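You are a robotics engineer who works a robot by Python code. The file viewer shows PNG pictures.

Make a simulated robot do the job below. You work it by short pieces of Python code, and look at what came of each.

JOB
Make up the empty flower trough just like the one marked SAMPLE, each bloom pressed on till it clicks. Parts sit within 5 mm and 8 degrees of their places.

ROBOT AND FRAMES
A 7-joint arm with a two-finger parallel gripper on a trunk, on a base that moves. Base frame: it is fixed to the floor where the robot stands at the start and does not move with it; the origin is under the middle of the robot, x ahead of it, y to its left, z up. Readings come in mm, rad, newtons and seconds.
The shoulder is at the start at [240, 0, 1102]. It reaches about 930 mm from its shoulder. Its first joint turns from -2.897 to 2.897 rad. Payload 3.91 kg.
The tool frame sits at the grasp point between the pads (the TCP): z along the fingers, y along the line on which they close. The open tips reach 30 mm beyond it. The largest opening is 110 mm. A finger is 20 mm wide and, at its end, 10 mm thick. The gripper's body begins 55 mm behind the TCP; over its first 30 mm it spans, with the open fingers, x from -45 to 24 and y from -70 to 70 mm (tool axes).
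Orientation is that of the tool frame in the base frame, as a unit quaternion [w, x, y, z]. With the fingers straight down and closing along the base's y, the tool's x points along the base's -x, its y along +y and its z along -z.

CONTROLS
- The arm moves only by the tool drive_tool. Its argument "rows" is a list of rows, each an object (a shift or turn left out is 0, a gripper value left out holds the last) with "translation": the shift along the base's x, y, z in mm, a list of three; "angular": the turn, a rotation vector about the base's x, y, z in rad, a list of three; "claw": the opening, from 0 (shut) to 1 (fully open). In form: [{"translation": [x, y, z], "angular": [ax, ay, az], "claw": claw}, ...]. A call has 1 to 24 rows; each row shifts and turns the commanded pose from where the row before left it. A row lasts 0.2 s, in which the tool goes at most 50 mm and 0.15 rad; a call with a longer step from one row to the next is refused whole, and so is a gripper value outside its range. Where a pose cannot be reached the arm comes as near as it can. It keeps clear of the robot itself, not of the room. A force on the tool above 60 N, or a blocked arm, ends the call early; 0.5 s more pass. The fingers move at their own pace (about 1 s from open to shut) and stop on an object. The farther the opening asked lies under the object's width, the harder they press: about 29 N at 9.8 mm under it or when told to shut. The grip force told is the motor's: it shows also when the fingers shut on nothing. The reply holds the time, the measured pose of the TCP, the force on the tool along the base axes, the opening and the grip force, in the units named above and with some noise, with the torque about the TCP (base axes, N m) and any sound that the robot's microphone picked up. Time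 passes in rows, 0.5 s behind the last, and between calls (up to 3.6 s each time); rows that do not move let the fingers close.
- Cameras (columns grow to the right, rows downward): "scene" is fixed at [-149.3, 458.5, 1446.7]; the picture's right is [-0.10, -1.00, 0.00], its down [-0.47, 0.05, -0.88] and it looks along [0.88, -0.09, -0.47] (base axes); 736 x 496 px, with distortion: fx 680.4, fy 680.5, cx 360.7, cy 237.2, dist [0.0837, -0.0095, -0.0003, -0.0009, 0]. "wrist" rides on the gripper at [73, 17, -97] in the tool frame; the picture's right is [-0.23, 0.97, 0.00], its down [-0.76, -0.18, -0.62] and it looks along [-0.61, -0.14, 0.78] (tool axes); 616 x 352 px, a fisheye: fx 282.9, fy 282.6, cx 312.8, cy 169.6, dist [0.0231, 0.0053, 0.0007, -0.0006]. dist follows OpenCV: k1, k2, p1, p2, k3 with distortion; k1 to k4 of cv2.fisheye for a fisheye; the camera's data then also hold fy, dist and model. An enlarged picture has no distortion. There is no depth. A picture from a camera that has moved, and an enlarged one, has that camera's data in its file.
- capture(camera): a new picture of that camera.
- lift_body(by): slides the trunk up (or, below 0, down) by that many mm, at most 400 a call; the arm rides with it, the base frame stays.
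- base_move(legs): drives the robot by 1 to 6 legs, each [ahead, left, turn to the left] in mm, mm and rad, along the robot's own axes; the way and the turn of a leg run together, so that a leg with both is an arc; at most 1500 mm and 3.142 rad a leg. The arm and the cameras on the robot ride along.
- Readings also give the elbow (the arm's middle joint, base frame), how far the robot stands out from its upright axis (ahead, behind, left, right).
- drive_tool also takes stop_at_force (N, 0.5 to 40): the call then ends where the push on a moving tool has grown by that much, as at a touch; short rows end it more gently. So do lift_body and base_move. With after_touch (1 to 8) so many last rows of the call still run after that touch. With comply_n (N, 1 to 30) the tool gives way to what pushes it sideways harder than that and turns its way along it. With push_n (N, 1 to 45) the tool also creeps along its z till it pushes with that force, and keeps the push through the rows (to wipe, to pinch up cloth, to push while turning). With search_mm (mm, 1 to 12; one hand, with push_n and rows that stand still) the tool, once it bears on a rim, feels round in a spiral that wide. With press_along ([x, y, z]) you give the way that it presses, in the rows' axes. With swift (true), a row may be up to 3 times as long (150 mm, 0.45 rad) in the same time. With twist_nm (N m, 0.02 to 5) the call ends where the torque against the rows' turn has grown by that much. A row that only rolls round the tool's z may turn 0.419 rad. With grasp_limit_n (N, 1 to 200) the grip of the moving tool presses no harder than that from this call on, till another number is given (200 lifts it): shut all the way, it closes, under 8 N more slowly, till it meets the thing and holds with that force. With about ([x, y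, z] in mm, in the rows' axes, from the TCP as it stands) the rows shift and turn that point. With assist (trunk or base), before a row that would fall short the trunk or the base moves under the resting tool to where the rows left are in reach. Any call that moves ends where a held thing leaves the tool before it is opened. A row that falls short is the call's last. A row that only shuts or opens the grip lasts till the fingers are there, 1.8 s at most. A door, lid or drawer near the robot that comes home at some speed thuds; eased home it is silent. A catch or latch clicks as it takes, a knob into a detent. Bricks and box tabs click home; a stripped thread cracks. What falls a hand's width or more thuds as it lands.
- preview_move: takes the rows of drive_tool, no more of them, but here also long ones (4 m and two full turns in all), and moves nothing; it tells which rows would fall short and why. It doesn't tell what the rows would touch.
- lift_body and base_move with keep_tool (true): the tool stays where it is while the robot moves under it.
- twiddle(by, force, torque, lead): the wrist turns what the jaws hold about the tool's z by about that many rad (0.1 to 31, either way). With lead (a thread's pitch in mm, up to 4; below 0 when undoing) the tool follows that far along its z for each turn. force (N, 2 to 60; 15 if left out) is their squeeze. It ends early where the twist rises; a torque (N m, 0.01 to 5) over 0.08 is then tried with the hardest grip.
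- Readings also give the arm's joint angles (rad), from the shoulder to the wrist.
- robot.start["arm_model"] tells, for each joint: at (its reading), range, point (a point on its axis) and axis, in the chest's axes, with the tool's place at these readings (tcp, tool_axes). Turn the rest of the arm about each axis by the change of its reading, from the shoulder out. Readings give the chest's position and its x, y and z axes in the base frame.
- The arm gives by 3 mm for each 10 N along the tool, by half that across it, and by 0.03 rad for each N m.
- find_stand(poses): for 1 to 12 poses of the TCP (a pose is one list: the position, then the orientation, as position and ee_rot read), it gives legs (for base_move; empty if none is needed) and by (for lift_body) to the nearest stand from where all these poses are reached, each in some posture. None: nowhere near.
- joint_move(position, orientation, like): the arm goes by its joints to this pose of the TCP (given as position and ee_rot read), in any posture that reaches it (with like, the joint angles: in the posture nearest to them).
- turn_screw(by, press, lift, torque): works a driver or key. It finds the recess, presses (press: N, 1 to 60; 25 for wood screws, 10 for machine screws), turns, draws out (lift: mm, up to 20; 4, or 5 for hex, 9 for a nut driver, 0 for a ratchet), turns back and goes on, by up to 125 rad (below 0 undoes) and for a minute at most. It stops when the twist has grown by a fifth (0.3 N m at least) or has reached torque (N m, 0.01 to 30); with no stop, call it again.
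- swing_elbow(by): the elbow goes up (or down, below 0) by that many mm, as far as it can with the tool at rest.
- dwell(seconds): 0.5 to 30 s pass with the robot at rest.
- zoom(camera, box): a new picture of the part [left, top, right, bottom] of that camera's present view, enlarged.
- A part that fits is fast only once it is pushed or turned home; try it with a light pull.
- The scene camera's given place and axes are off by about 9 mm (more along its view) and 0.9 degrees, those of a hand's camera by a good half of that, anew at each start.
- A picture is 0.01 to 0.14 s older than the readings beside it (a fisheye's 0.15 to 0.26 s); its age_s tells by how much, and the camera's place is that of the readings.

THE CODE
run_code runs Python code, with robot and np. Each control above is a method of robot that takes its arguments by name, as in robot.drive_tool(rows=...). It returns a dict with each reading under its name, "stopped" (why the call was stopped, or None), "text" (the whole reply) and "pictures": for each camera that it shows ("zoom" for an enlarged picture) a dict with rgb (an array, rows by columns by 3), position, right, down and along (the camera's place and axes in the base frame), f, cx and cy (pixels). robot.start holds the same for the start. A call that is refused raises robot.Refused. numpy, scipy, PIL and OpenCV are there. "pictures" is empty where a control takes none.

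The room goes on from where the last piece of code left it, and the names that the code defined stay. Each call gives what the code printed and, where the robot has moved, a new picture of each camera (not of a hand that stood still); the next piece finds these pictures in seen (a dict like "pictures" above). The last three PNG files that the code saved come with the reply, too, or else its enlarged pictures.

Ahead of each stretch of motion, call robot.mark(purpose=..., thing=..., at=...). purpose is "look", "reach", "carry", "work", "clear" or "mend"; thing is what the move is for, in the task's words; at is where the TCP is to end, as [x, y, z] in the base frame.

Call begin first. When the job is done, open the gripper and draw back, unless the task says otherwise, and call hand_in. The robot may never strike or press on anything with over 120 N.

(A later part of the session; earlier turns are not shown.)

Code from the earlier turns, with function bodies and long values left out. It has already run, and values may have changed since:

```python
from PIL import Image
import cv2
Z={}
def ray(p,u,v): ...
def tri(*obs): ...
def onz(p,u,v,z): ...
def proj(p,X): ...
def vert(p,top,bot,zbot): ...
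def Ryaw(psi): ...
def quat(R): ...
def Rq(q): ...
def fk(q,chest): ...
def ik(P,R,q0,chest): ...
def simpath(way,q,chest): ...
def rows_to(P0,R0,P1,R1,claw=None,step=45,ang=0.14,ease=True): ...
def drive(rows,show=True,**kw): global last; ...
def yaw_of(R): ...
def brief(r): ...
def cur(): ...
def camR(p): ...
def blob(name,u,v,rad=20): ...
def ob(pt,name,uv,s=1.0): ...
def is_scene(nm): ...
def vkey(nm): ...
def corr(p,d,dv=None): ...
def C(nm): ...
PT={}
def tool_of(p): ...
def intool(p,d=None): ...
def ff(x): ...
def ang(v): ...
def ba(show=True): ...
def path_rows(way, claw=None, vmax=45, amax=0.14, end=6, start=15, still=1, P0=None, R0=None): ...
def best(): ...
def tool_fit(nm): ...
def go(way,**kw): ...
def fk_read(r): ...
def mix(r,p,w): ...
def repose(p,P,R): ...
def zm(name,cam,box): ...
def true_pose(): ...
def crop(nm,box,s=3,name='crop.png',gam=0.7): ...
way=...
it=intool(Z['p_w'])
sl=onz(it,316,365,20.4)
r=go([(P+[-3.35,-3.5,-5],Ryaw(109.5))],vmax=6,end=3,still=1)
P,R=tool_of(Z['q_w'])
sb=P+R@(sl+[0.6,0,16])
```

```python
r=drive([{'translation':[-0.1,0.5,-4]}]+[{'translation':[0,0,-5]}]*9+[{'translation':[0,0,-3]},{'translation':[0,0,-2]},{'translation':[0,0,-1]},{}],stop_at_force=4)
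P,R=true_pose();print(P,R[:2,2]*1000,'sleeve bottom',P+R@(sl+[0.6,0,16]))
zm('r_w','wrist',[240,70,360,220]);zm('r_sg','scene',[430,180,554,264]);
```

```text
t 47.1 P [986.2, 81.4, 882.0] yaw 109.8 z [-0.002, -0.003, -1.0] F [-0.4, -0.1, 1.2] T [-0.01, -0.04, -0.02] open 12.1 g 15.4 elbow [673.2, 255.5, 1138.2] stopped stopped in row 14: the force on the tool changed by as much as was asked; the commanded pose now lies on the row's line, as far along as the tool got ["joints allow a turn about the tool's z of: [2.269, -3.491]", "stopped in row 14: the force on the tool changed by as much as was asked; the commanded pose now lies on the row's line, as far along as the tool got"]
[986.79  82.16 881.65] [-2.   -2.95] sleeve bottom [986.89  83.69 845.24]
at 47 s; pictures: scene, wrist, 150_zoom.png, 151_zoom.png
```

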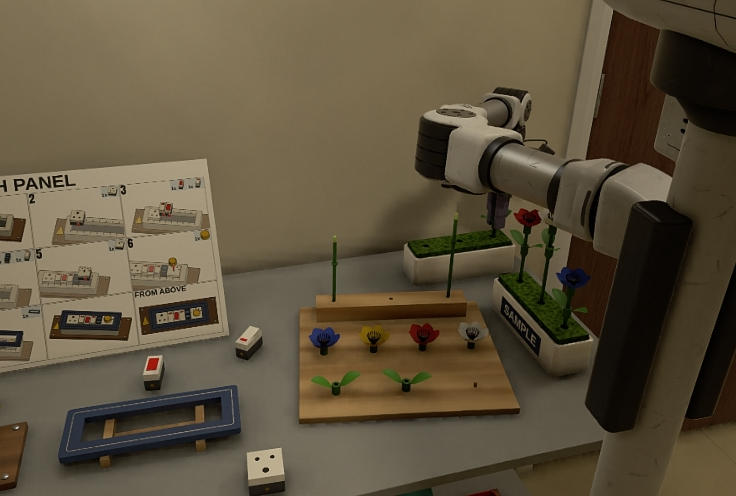

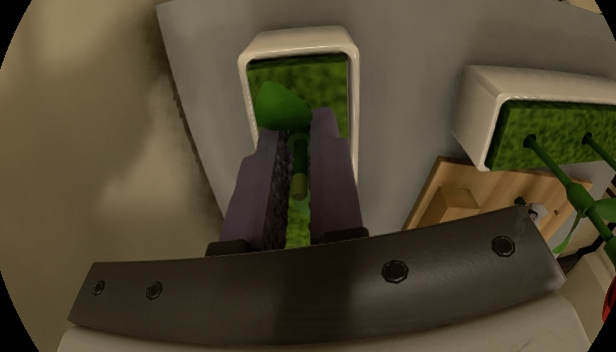

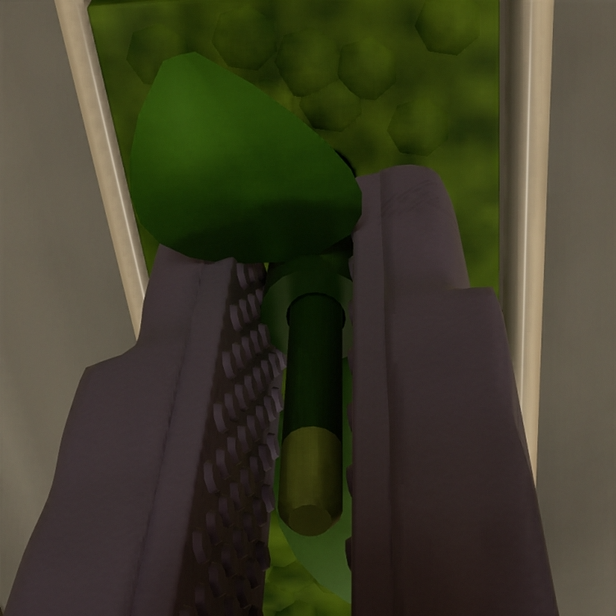

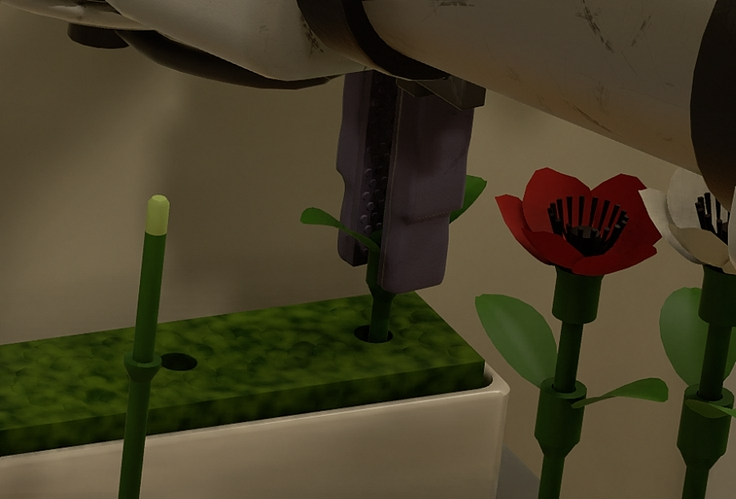

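```python
F=PT['Fb'];print(F)
for k,a,b in [('A',(73,76),(243,597)),('B',(153,67),(226,466)),('C',(209,104),(330,410)),('D',(46,110),(352,577)),('E',(72,160),(430,487)),('F',(180,147),(402,424))]:
    X,e=tri((C('leaves'),*a),(C('i_bl'),*b));print(k,X,e,'r',np.linalg.norm((X-F)[:2]),'ang',ang(X-F))
def topview(nm,c,z,half=32,s=8):
    g=np.arange(-half*s,half*s)/s;yy,xx=np.meshgrid(-g,-g)
    X=np.stack([c[0]+xx,c[1]+yy,np.full_like(xx,z)],-1).reshape(-1,3);uv=proj(C(nm),X).reshape(len(g),len(g),2).astype(np.float32)
    im=cv2.remap(Z[nm]['rgb'],uv[...,0],uv[...,1],cv2.INTER_LINEAR);im=(255*(im/255.)**0.6).astype(np.uint8)
    for rr in (20,25): cv2.circle(im,(half*s,half*s),rr*s,(255,255,0),1)
    for a in range(0,360,30):
        p=(int(half*s-28*s*np.sin(np.radians(a))),int(half*s-28*s*np.cos(np.radians(a))));cv2.circle(im,p,2,(255,255,0),-1);cv2.putText(im,str(a),p,0,0.4,(255,255,255),1)
    return im
ims=[topview('i_bl',PT['Fb'],808,s=5),topview('n_rd',PT['Fr']+[0,-1,0],808,s=5),topview('n_wh',PT['Fw']+[0,-1,0],808,s=5)]
ims2=[topview('a_blue',[685,54.2],923,s=5),topview('a_rw',[821.8,82],958,s=5),topview('a_white',[753.3,68.2],993,s=5)]
Image.fromarray(np.vstack([np.hstack(ims),np.hstack(ims2)])).save('c1.png')
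crop('d_right',(280,200,600,420),3,'c2.png',0.55)
crop('s_bot',(270,40,510,260),4,'c3.png',0.55)
```

```text
[720.96 429.9  796.28]
A [742.39 444.53 803.26] [0.14, 0.14] r 25.95404090807728 ang 34.33050447161869
B [735.92 414.46 804.34] [7.3, 7.3] r 21.495853562385104 ang -45.9170013798908
C [713.32 404.1  810.88] [0.91, 0.91] r 26.90269525594162 ang -106.50558039256966
D [720.14 453.03 807.  ] [0.63, 0.63] r 23.151179372736582 ang 92.03332253799599
E [698.19 444.87 803.25] [2.23, 2.23] r 27.257393289399456 ang 146.67277912615066
F [700.1  416.13 807.77] [2.04, 2.04] r 24.99699306038159 ang -146.58539076467216
at 47 s; pictures: c1.png, c2.png, c3.png
```

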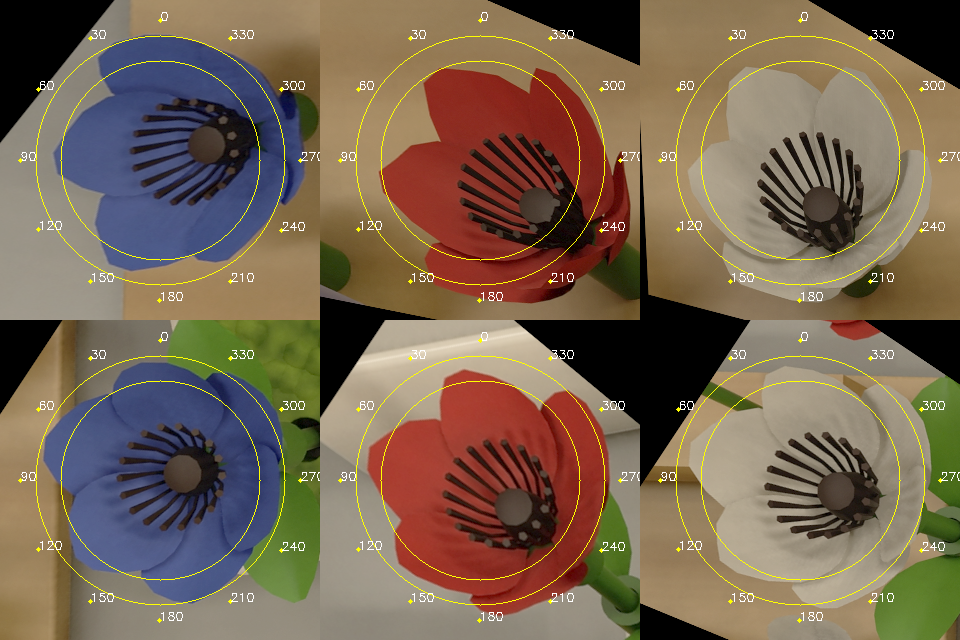

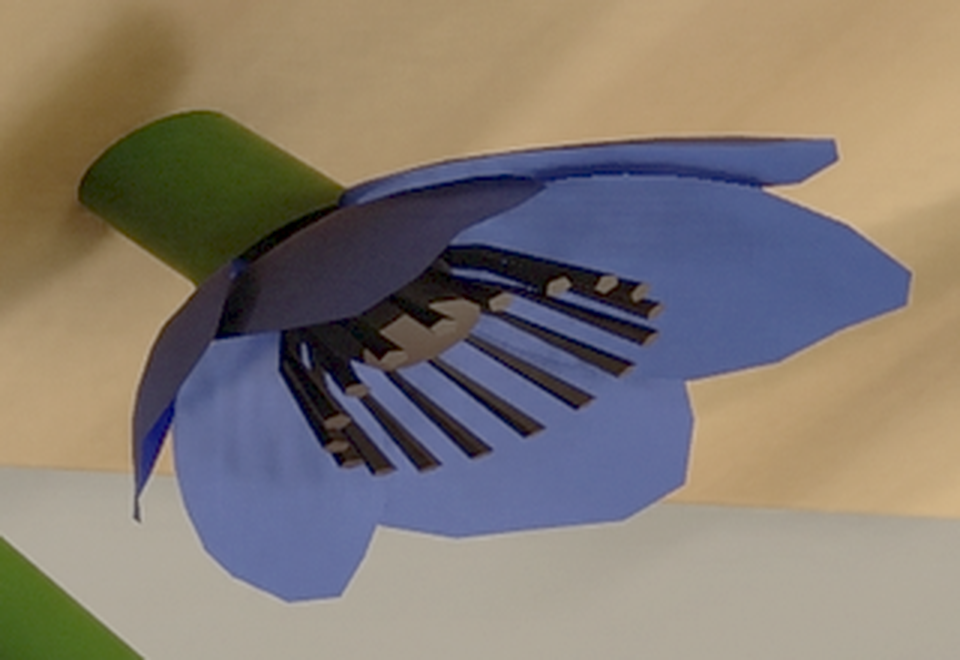

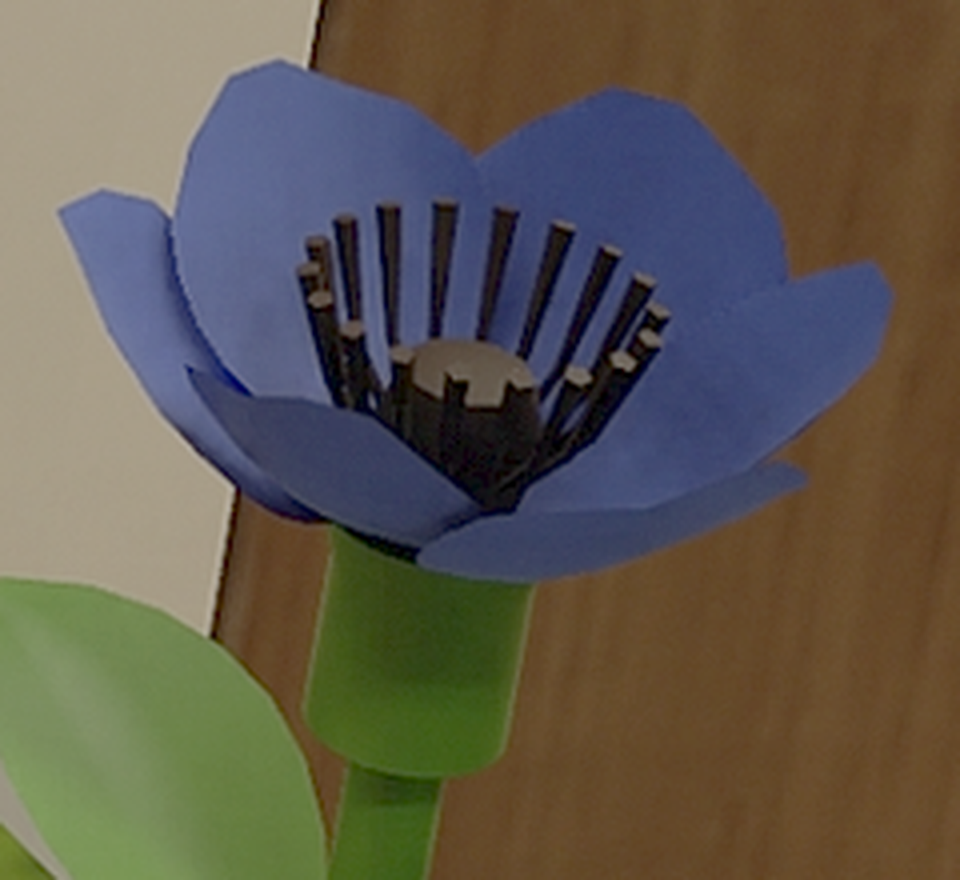

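```python
P,R=true_pose()
robot.mark(purpose='clear',thing='leaf pair',at=[987,82,950])
r=drive([{'claw':0.25}])
zm('s_w','wrist',[240,70,360,235]);
F=PT['Fb']
robot.mark(purpose='reach',thing='blue bloom',at=[F[0],F[1],807])
way=[([P[0],P[1],1008],Ryaw(109.5),55),([780,353,1008],Ryaw(95),50),([F[0],F[1],950],Ryaw(90),45),([F[0],F[1],858],Ryaw(90))]
rows=path_rows(way,P0=P,R0=R,claw=0.25,end=4)
for row in rows[7:]: row['claw']=0.62
r=drive(rows);P,R=true_pose();print(P,R[:2,2]*1000)
zm('t_w','wrist',[230,35,380,185]);
zm('t_sg','scene',[270,290,400,380]);
print(proj(C('t_w'),F))
```

```text
t 47.8 P [986.6, 82.0, 880.9] yaw 109.8 z [-0.002, -0.003, -1.0] F [0.2, -0.1, 0.4] T [0.02, 0.01, 0.0] open 27.0 g 0.0 elbow [672.4, 254.6, 1136.1] stopped None ['mean force: [0.37, 0.02, 0.79]', "joints allow a turn about the tool's z of: [2.269, -3.491]"]
t 51.9 P [721.4, 429.0, 857.1] yaw 89.8 z [0.001, -0.004, -1.0] F [-0.9, -0.1, -0.1] T [0.03, 0.02, 0.01] open 68.1 g 0.0 elbow [362.9, 437.2, 1123.5] stopped None ["joints allow a turn about the tool's z of: [1.571, -4.712]"]
[720.98 429.46 857.28] [ 3.8  -4.61]
[[308.24 308.02]]
at 52 s; pictures: scene, wrist, 155_zoom.png, 158_zoom.png, 159_zoom.png
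```

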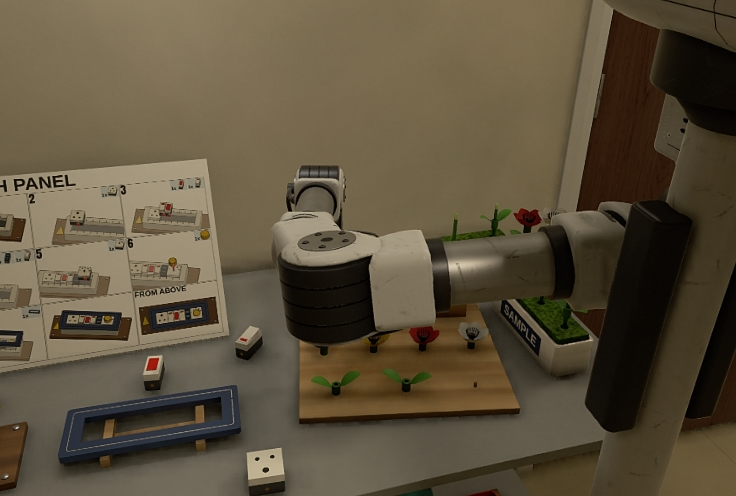

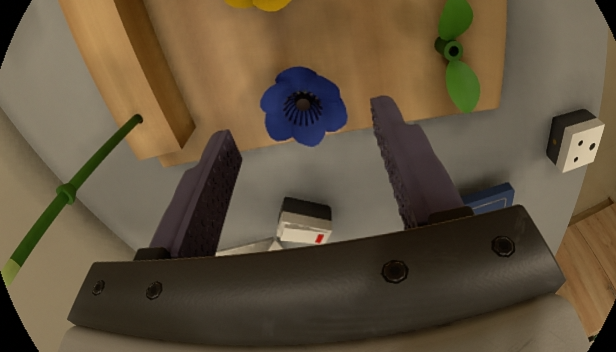

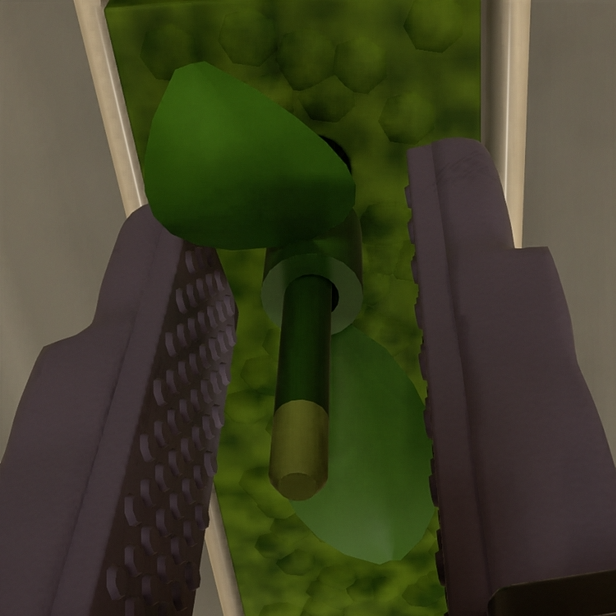

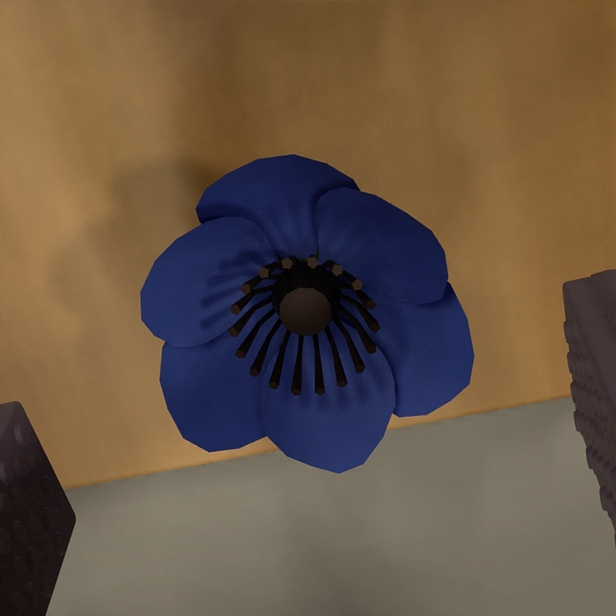

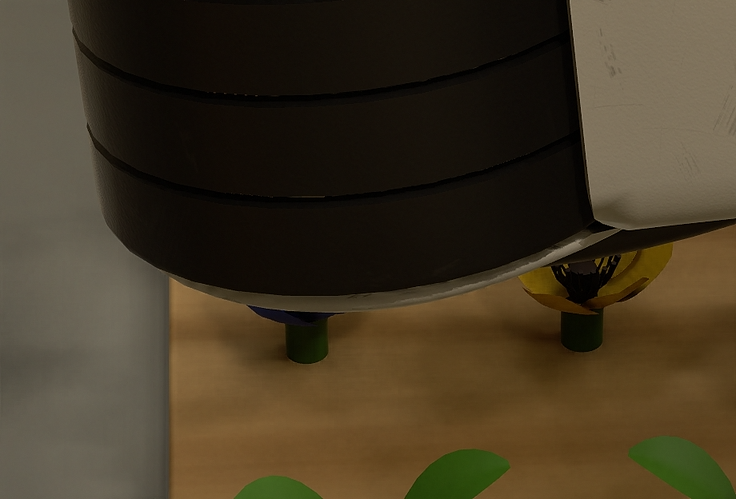

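```python
zm('t_lf','wrist',[425,0,500,118]);
B=onz(C('t_w'),305,311,796.3);print(B)
r=go([([B[0],B[1],808],Ryaw(90))],vmax=20,end=4,still=0)
r=drive([{'claw':0.0}],grasp_limit_n=15)
P,R=true_pose();print(P,R[:2,2]*1000)
zm('u_w','wrist',[220,65,380,225]);
zm('u_sg','scene',[270,290,400,380]);
```

```text
[721.56 430.25 796.3 ]
t 53.2 P [720.8, 432.1, 809.1] yaw 89.8 z [-0.006, 0.006, -1.0] F [-0.6, 0.7, -0.4] T [0.0, 0.0, 0.0] open 68.1 g 0.1 elbow [369.9, 429.9, 1100.6] stopped None ["joints allow a turn about the tool's z of: [1.571, -4.887]"]
   true [720.3  431.7  808.99] yaw 89.8 [-4.15  5.52] err [-1.26  1.46  0.99] rows 5
t 54.8 P [720.9, 432.6, 809.1] yaw 89.8 z [-0.006, 0.006, -1.0] F [0.3, -0.2, -1.5] T [-0.04, -0.01, 0.0] open 48.4 g 14.1 elbow [371.7, 428.3, 1100.7] stopped None ['mean force: [0.21, -0.04, -0.01]', "joints allow a turn about the tool's z of: [1.571, -4.887]"]
[720.23 432.14 808.91] [-4.49  4.49]
at 55 s; pictures: scene, wrist, 161_zoom.png, 167_zoom.png, 168_zoom.png
```

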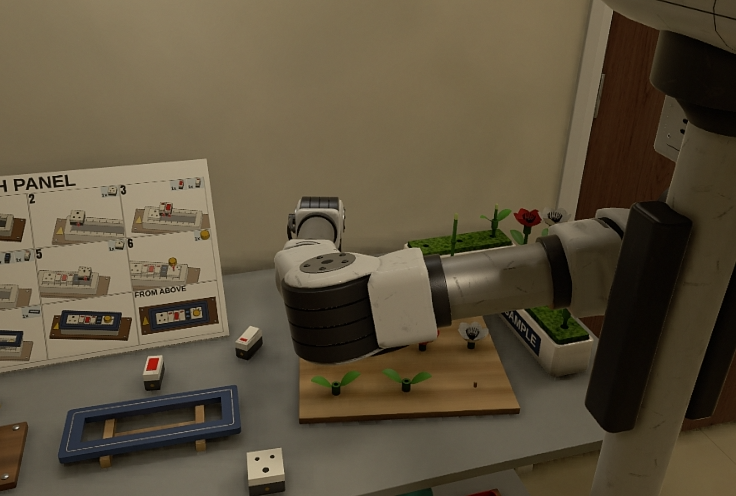

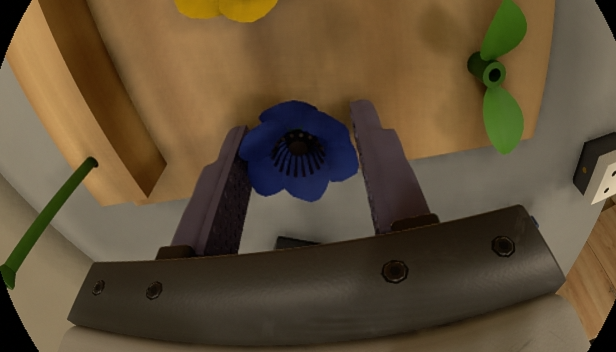

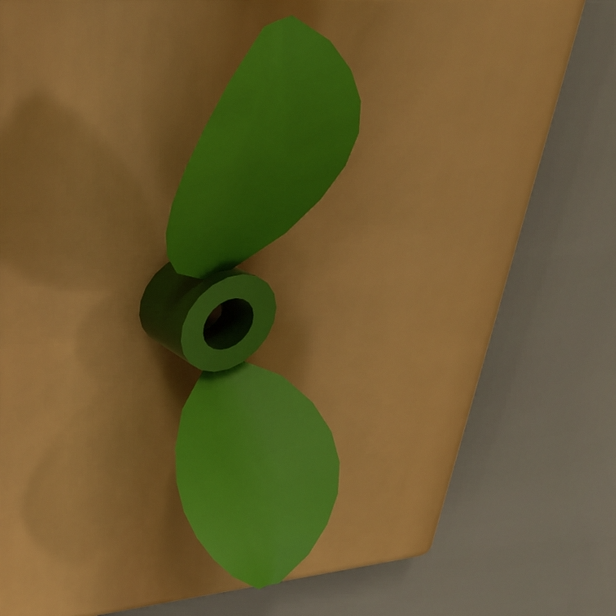

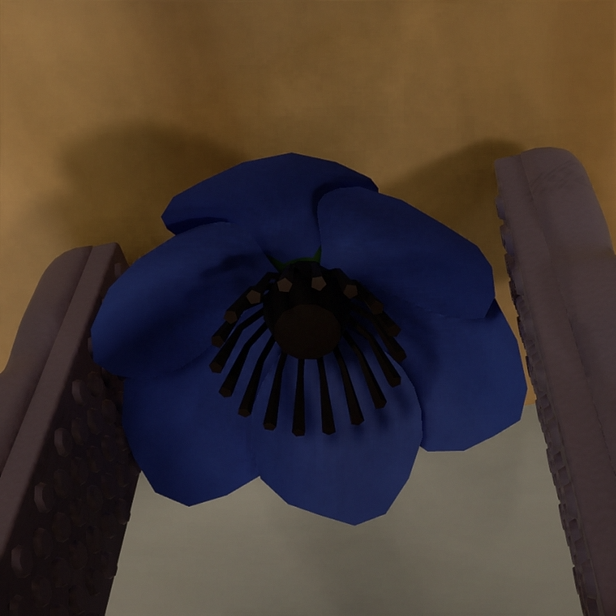

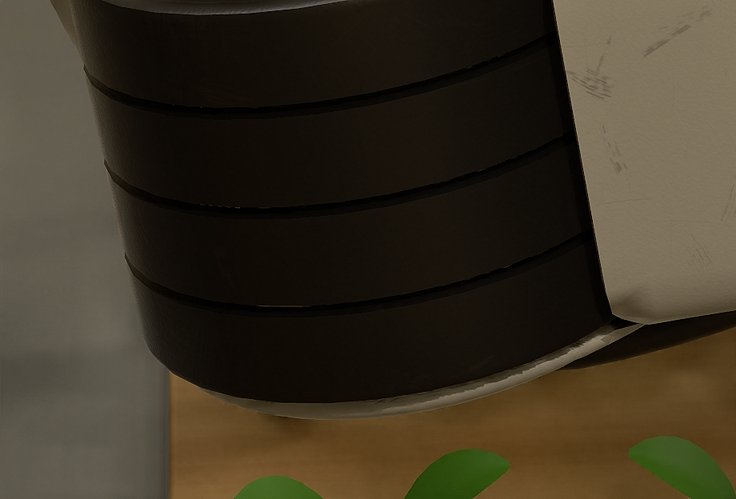

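```python
zm('u_lf','wrist',[455,0,540,160]);
bl=onz(intool(Z['u_w']),308,331,P[2]-796.3);print('dome in tool',bl)
robot.mark(purpose='carry',thing='blue bloom',at=[987,85,924])
Rt=Ryaw(100);T=np.array([986.8,83.7,0])-Rt@np.r_[bl[:2],0]
way=[([P[0],P[1],950],Ryaw(90),55),([780,353,1015],Ryaw(94),50),([T[0],T[1],1012],Rt,45),([T[0],T[1],942],Rt)]
r=go(way,end=3,start=7)
zm('v_w','wrist',[220,65,380,225]);zm('v_w2','wrist',[265,35,345,115]);
zm('v_sg','scene',[430,160,554,244]);
```

```text
dome in tool [ 1.44 -0.69 12.61]
t 59.1 P [986.0, 83.0, 939.7] yaw 99.8 z [0.002, -0.001, -1.0] F [-0.4, 0.3, -0.9] T [0.02, 0.03, -0.03] open 48.4 g 14.0 elbow [671.2, 263.0, 1172.1] stopped None ["joints allow a turn about the tool's z of: [2.094, -3.84]"]
   true [986.48  83.8  940.08] yaw 99.8 [ 0.94 -1.82] err [ 0.61 -1.2  -1.92] rows 21
at 59 s; pictures: scene, wrist, 174_zoom.png, 175_zoom.png, 176_zoom.png
```

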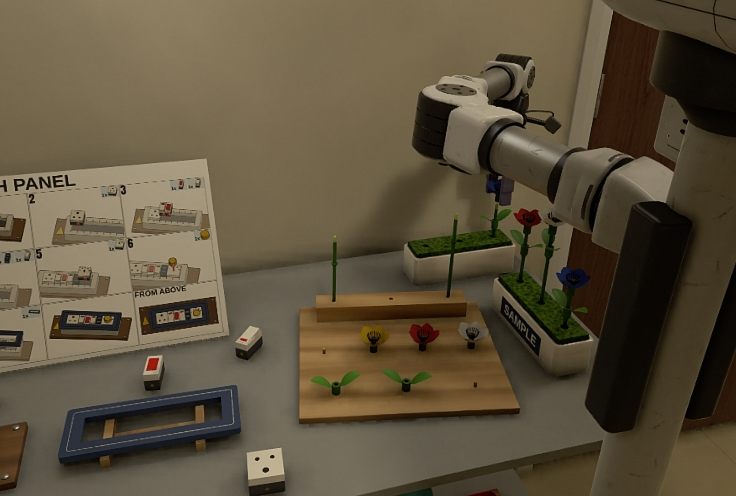

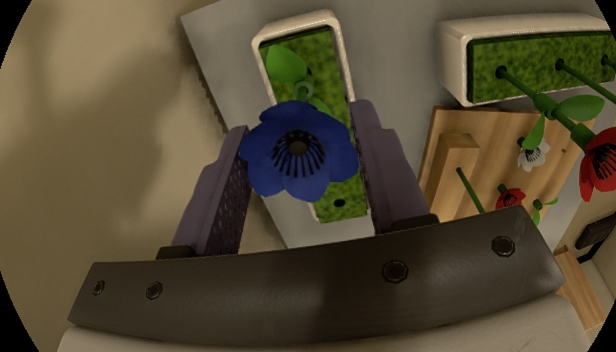

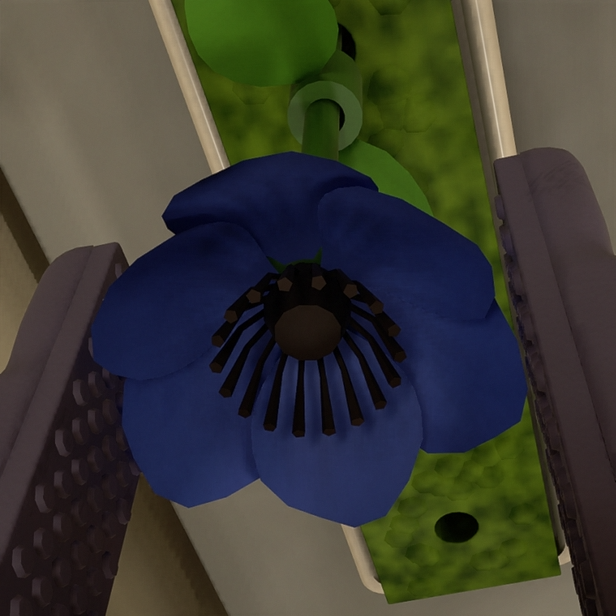

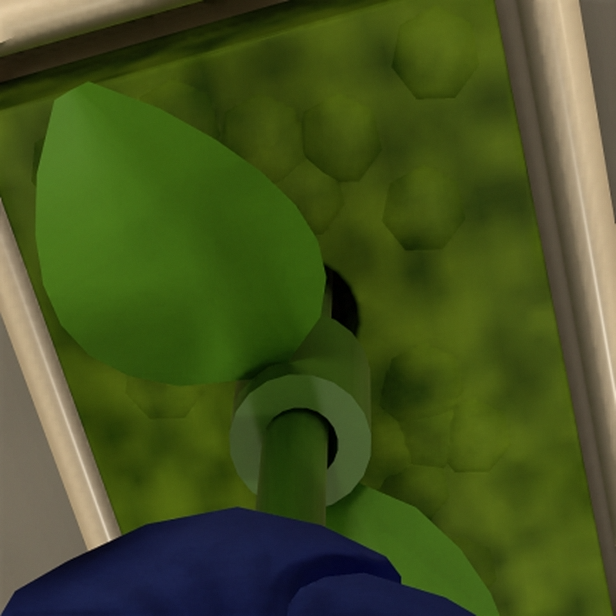

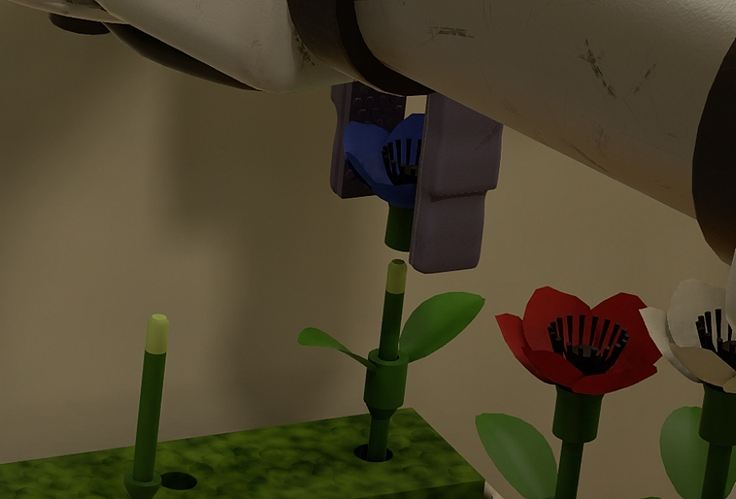

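```python
P,R=tool_of(Z['v_w']);bl=onz(intool(Z['v_w']),308,332,12.6)
sb=P+R@(bl+[0,0,26.1]);print('socket',sb,proj(C('v_sg'),sb))
print('stem at sleeve top',tri((C('v_w2'),297,441),(C('v_sg'),388,356)))
print('tip y from scene',onz(C('v_sg'),397.5,262,895.2))
print(proj(C('v_sg'),[P+R@np.array([a*9.5,b*24.4,30]) for b in (-1,1) for a in (-1,1)]))
print('leaf tips',tri((C('v_w2'),72,87),(C('v_sg'),484,298)),onz(C('v_sg'),298,340,875.5))
print(proj(C('v_w2'),[[987.3,84.3,z] for z in (861,870,880)]))
crop('v_sg',(330,180,470,310),6,'c1.png',0.6)
```

```text
socket [987.45  82.56 901.39] [[404.33 244.96]]
stem at sleeve top (array([987.4 ,  83.48, 861.34]), [0.39, 0.39])
tip y from scene [987.87  84.04 895.2 ]
[[344.49 194.05]
 [398.24 187.78]
 [410.58 256.84]
 [465.83 250.14]]
leaf tips (array([1000.91,   49.31,  874.55]), [0.03, 0.03]) [974.14 118.43 875.5 ]
[[297.26 452.19]
 [294.84 493.6 ]
 [291.89 543.91]]
at 59 s; pictures: c1.png
```

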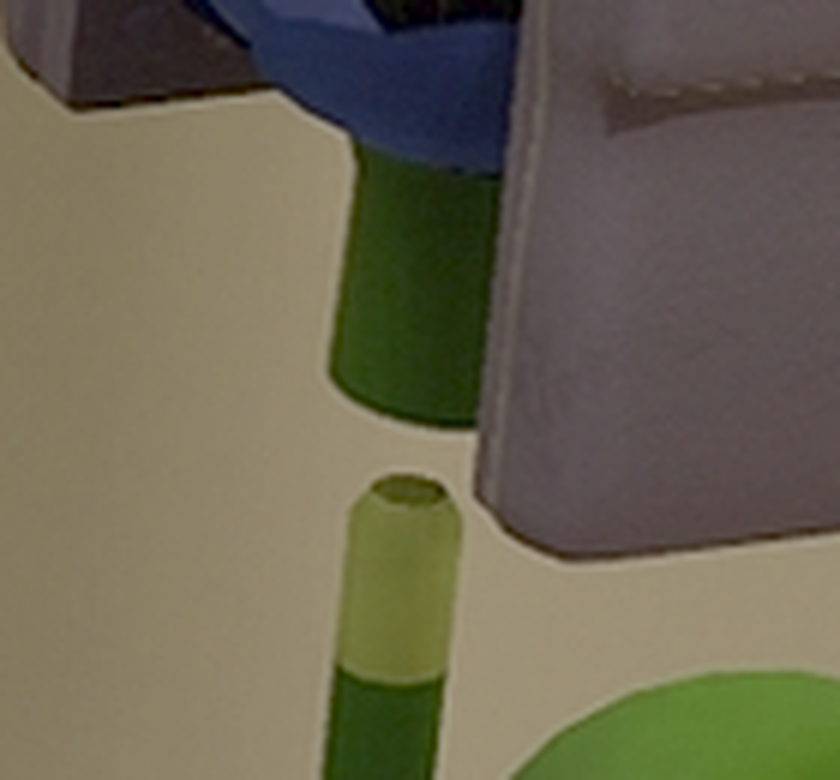

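```python
r=drive([{'translation':[0.3,1.4,-2]},{'translation':[0,0,-3]},{'translation':[0,0,-3]}]+[{'translation':[0,0,-2]}]*5+[{}],stop_at_force=5)
P,R=true_pose();print(P,R[:2,2]*1000,'socket',P+R@(bl+[0,0,26.1]))
zm('x_w','wrist',[220,65,380,225]);zm('x_sg','scene',[430,160,554,244]);
crop('x_sg',(330,180,470,310),6,'c1.png',0.6);crop('x_w',(0,0,616,616),1,'c2.png',0.7)
```

```text
t 61.1 P [986.8, 85.1, 925.2] yaw 99.8 z [-0.001, -0.002, -1.0] F [-0.7, -0.4, 1.0] T [0.02, 0.11, -0.02] open 48.4 g 15.0 elbow [672.9, 263.6, 1162.5] stopped None ["joints allow a turn about the tool's z of: [2.094, -3.84]", 'heard: snap']
[986.88  84.76 924.69] [-1.08 -3.42] socket [987.78  83.46 886.  ]
at 61 s; pictures: scene, wrist, c1.png, c2.png
```

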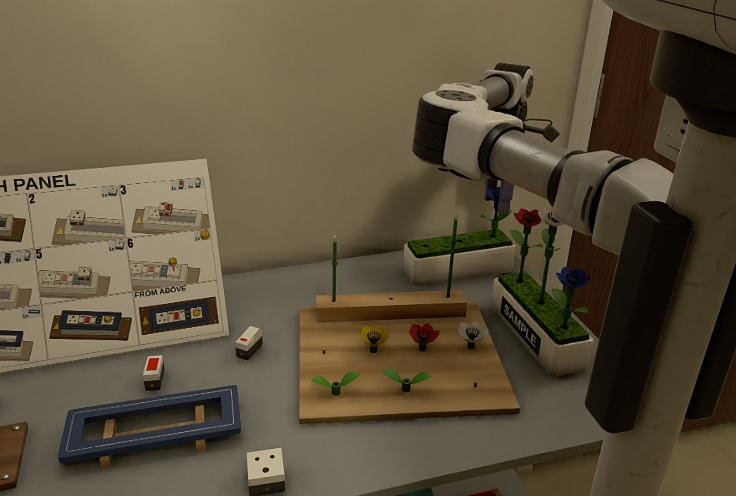

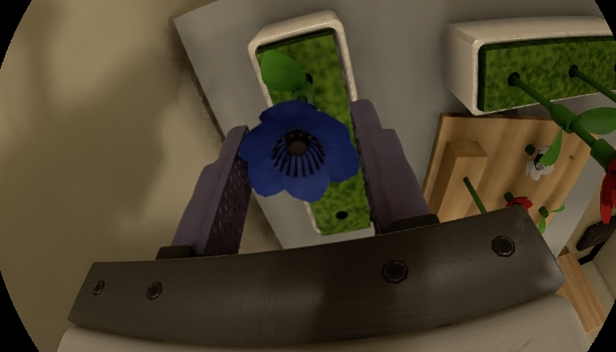

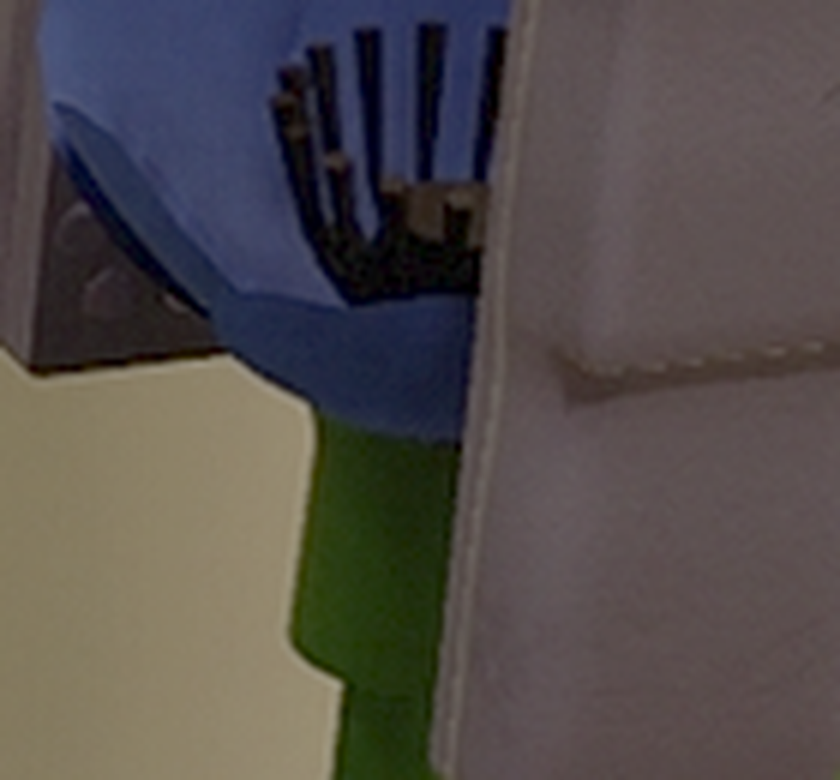

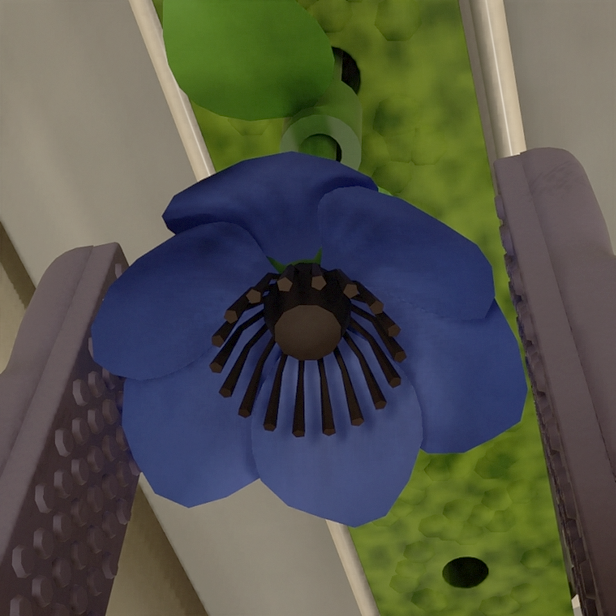

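```python
robot.mark(purpose='work',thing='blue bloom',at=[987,85,924])
r=drive([{'translation':[0,0,-1]}]*3+[{}],stop_at_force=8)
P,R=true_pose();print(P,'socket',P+R@(bl+[0,0,26.1]))
zm('y0','scene',[455,180,535,250])
r=drive([{'translation':[0,0,3]},{'translation':[0,0,3]},{}],stop_at_force=3)
P,R=true_pose();print(P,'socket',P+R@(bl+[0,0,26.1]))
zm('y1','scene',[455,180,535,250])
def side(names,box,s=2,name='c1.png',gam=0.6):
    ims=[np.array(Image.fromarray((255*(Z[n]['rgb']/255.)**gam).astype(np.uint8)).crop(box)) for n in names]
    im=Image.fromarray(np.hstack(ims));im.resize((int(im.width*s),int(im.height*s)),Image.LANCZOS).save(name)
side(['y0','y1'],(250,60,500,450))
```

```text
t 62.1 P [986.6, 85.3, 924.7] yaw 99.8 z [0.0, -0.003, -1.0] F [-1.4, -1.4, 5.7] T [-0.08, 0.09, 0.04] open 48.4 g 14.3 elbow [671.9, 261.6, 1157.9] stopped None ["joints allow a turn about the tool's z of: [2.094, -3.84]"]
[986.6   84.75 922.77] socket [987.47  83.41 884.08]
t 63.0 P [986.0, 84.8, 927.5] yaw 100.4 z [-0.006, 0.002, -1.0] F [-1.0, 0.8, 0.6] T [-0.05, 0.17, -0.01] open 48.4 g 14.0 elbow [673.8, 258.7, 1163.7] stopped None ["joints allow a turn about the tool's z of: [2.094, -3.84]"]
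[986.64  84.23 926.61] socket [987.42  83.13 887.9 ]
at 63 s; pictures: scene, wrist, c1.png
```

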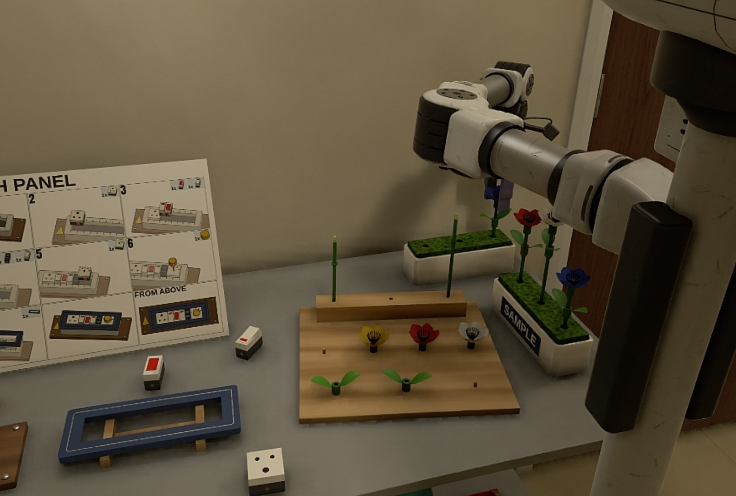

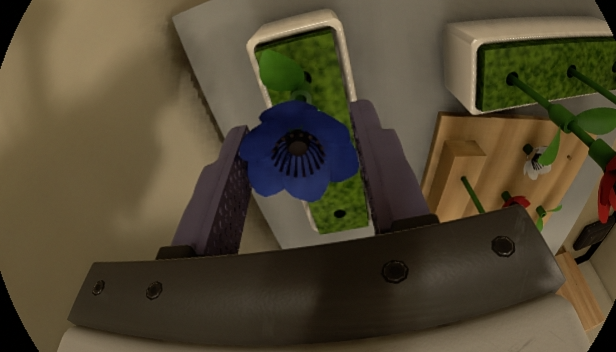

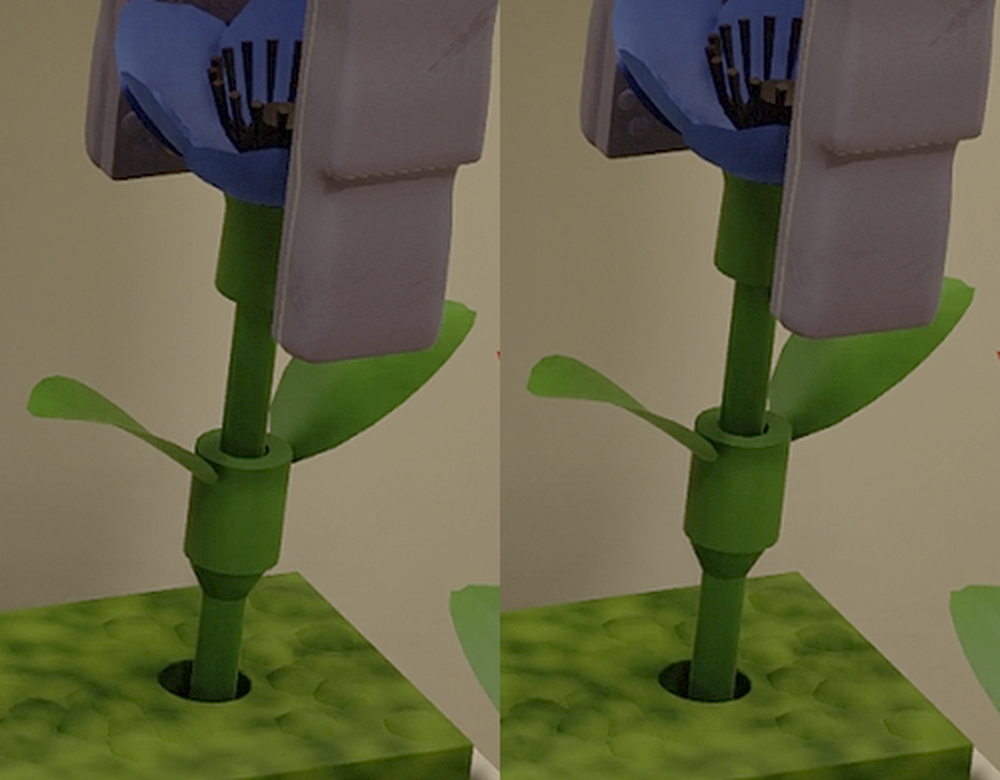

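```python
r=drive([{'translation':[0.2,0.3,-3]},{'translation':[0,0,-1]},{'claw':0.62}])
P,R=true_pose();print(P)
robot.mark(purpose='reach',thing='medium stem',at=[824.5,405.5,911])
way=[([P[0],P[1],1012],Ryaw(100),40),([824.5,405.5,1008],Ryaw(70),22),([824.5,405.5,968],Ryaw(70))]
rows=path_rows(way,P0=P,R0=R,claw=0.62,end=4)
for row in rows[5:]: row['claw']=0.25
r=drive(rows);P,R=true_pose();print(P,R[:2,2]*1000)
zm('A_w','wrist',[250,30,360,140]);
zm('A_sg','scene',[278,222,402,306]);
zm('A_tr','scene',[430,170,554,254]);
print(proj(C('A_w'),PT['Bm']))
```

```text
t 64.2 P [987.5, 85.3, 923.1] yaw 100.3 z [0.001, 0.002, -1.0] F [0.5, 0.0, 0.6] T [0.03, -0.02, 0.0] open 68.6 g 0.1 elbow [670.4, 262.0, 1161.4] stopped None ["joints allow a turn about the tool's z of: [2.094, -3.84]"]
[986.99  85.64 922.97]
t 67.6 P [825.4, 407.2, 967.3] yaw 69.9 z [-0.004, -0.001, -1.0] F [-0.4, -0.2, -0.3] T [0.0, 0.0, 0.01] open 28.5 g 0.0 elbow [463.4, 419.3, 1179.5] stopped None ["joints allow a turn about the tool's z of: [1.222, -4.712]"]
[824.96 407.   967.58] [-3.53 -0.15]
[[314.24 165.29]]
at 68 s; pictures: scene, wrist, 194_zoom.png, 195_zoom.png, 196_zoom.png
```

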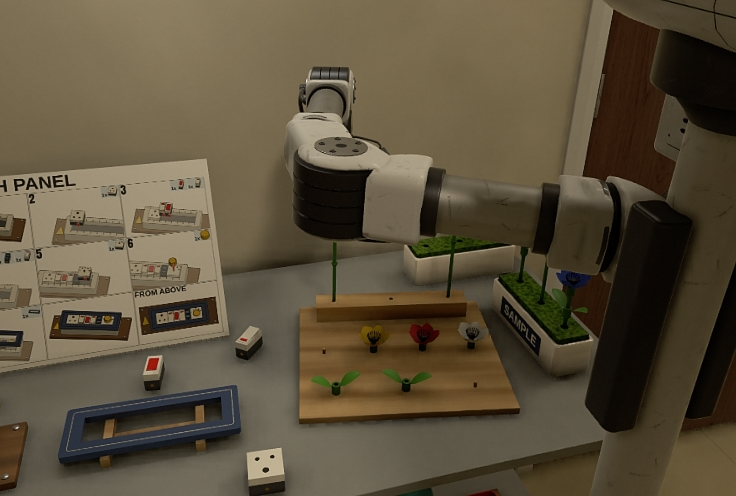

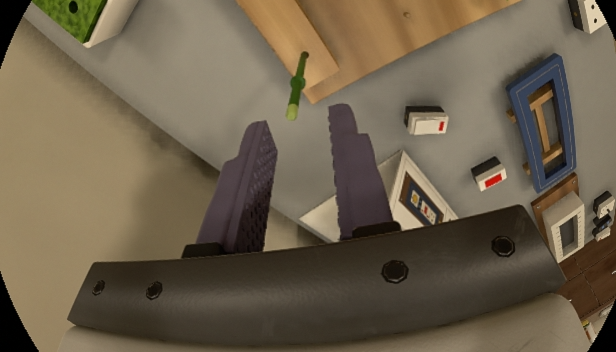

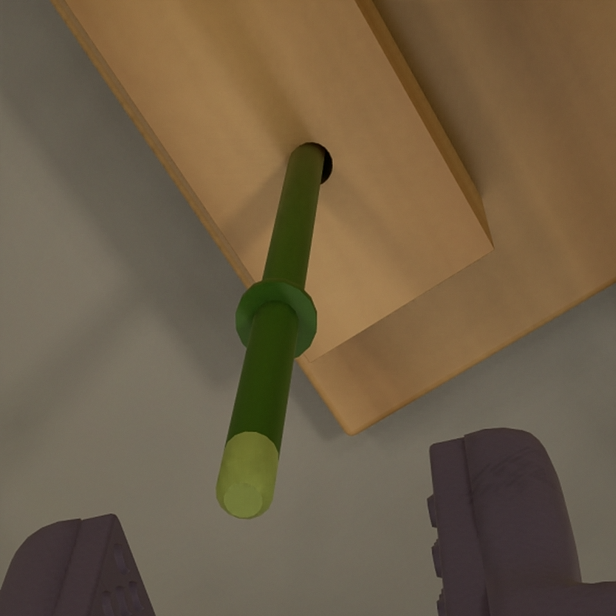

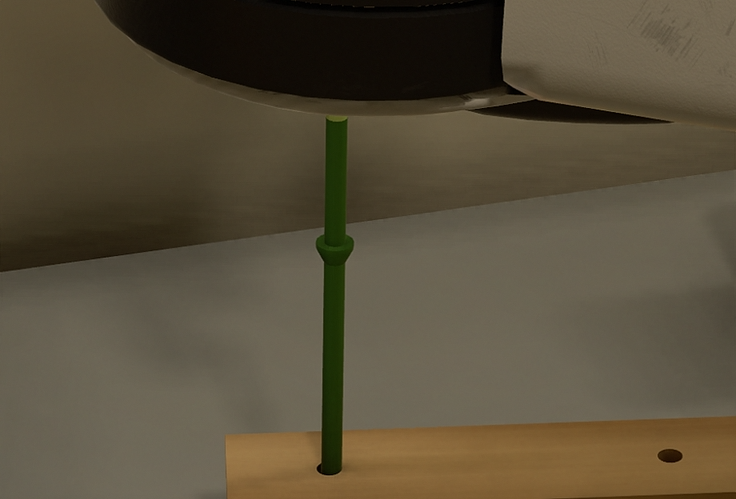

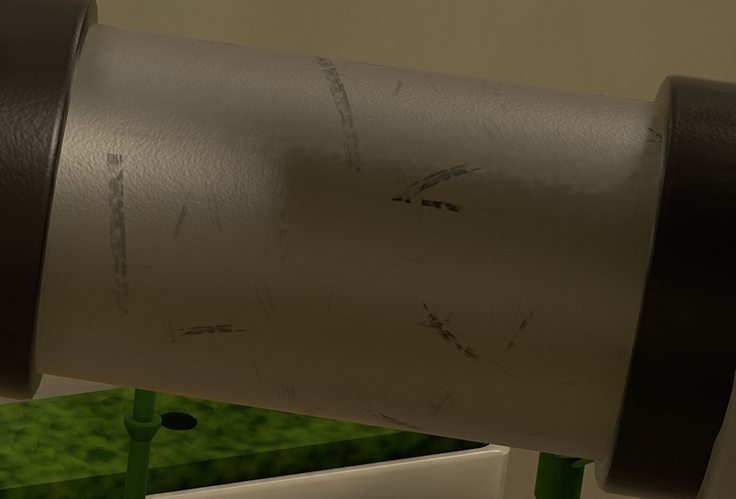

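```python
col,e=tri((C('A_w'),276.5,321),(C('A_sg'),335,243));print(col,e)
base,e=tri((C('A_w'),307,161),(C('A_sg'),331.5,469));print(base,e,onz(C('A_w'),312,163,800))
tip=onz(C('A_w'),243,499,col[2]+50);print(tip)
ax=(base-tip)/np.linalg.norm(base-tip);print(ax*1000,Ryaw(70).T@ax*1000)
```

```text
[828.19 404.81 874.84] [0.19, 0.19]
[826.12 406.77 799.86] [0.26, 0.26] [825.49 407.23 800.  ]
[829.39 403.3  924.84]
[ -26.15   27.69 -999.27] [-17.07  34.04 999.27]
at 68 s; pictures: none, as the robot has not moved
```

```python
r=go([([825.8,406.7,910.5],Ryaw(47))],vmax=25,end=4,still=0)
r=drive([{'claw':0.0}],grasp_limit_n=200)
assert 4<r['opening']<7
P,R=true_pose();print(P,R[:2,2]*1000);fz=P[2]-769.3
robot.mark(purpose='carry',thing='medium stem',at=[961.7,221.3,916])
T=PT['T1']
r=go([([P[0],P[1],1000],Ryaw(47),40),([T[0],T[1],998],Ryaw(70),15),([T[0],T[1],834+fz],Ryaw(70))],start=8,end=3)
zm('B_w','wrist',[270,30,340,100]);
zm('B_sg','scene',[380,180,504,264]);
P,R=tool_of(Z['B_w']);ft=P+R@np.array([0,-0.3,fz]);print(ft,proj(C('B_w'),[ft,T,PT['N1']]),proj(C('B_sg'),[ft,PT['N1']]))
```

```text
t 69.1 P [825.7, 404.9, 910.4] yaw 47.0 z [0.0, 0.0, -1.0] F [1.2, 0.6, 0.5] T [0.0, 0.0, -0.02] open 28.5 g 0.3 elbow [465.9, 419.1, 1150.5] stopped None ["joints allow a turn about the tool's z of: [0.698, -5.236]"]
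   true [825.14 404.26 910.47] yaw 47.0 [ 0.31 -1.99] err [-0.66 -2.44 -0.03] rows 6
t 69.8 P [825.4, 405.2, 910.3] yaw 46.9 z [0.003, -0.001, -1.0] F [-0.4, 0.2, 0.6] T [0.06, 0.07, -0.02] open 5.1 g 29.1 elbow [465.9, 419.1, 1150.5] stopped None ['mean force: [-0.13, 0.18, 0.14]', "joints allow a turn about the tool's z of: [0.698, -5.236]"]
[825.18 404.96 911.02] [0.94 0.8 ]
t 72.8 P [962.8, 222.3, 974.0] yaw 69.8 z [0.004, 0.001, -1.0] F [-0.2, -0.3, -1.1] T [0.0, 0.02, -0.03] open 5.0 g 29.0 elbow [616.3, 333.2, 1180.7] stopped None ["joints allow a turn about the tool's z of: [1.396, -4.538]"]
   true [961.83 221.79 973.32] yaw 69.8 [ 4.47 -0.06] err [ 0.12  0.52 -2.4 ] rows 14
[962.75 221.68 831.6 ] [[312.96 302.4 ]
 [322.12 237.74]
 [329.67 284.14]] [[274.9  371.53]
 [272.19 389.73]]
at 73 s; pictures: scene, wrist, 206_zoom.png, 207_zoom.png
```

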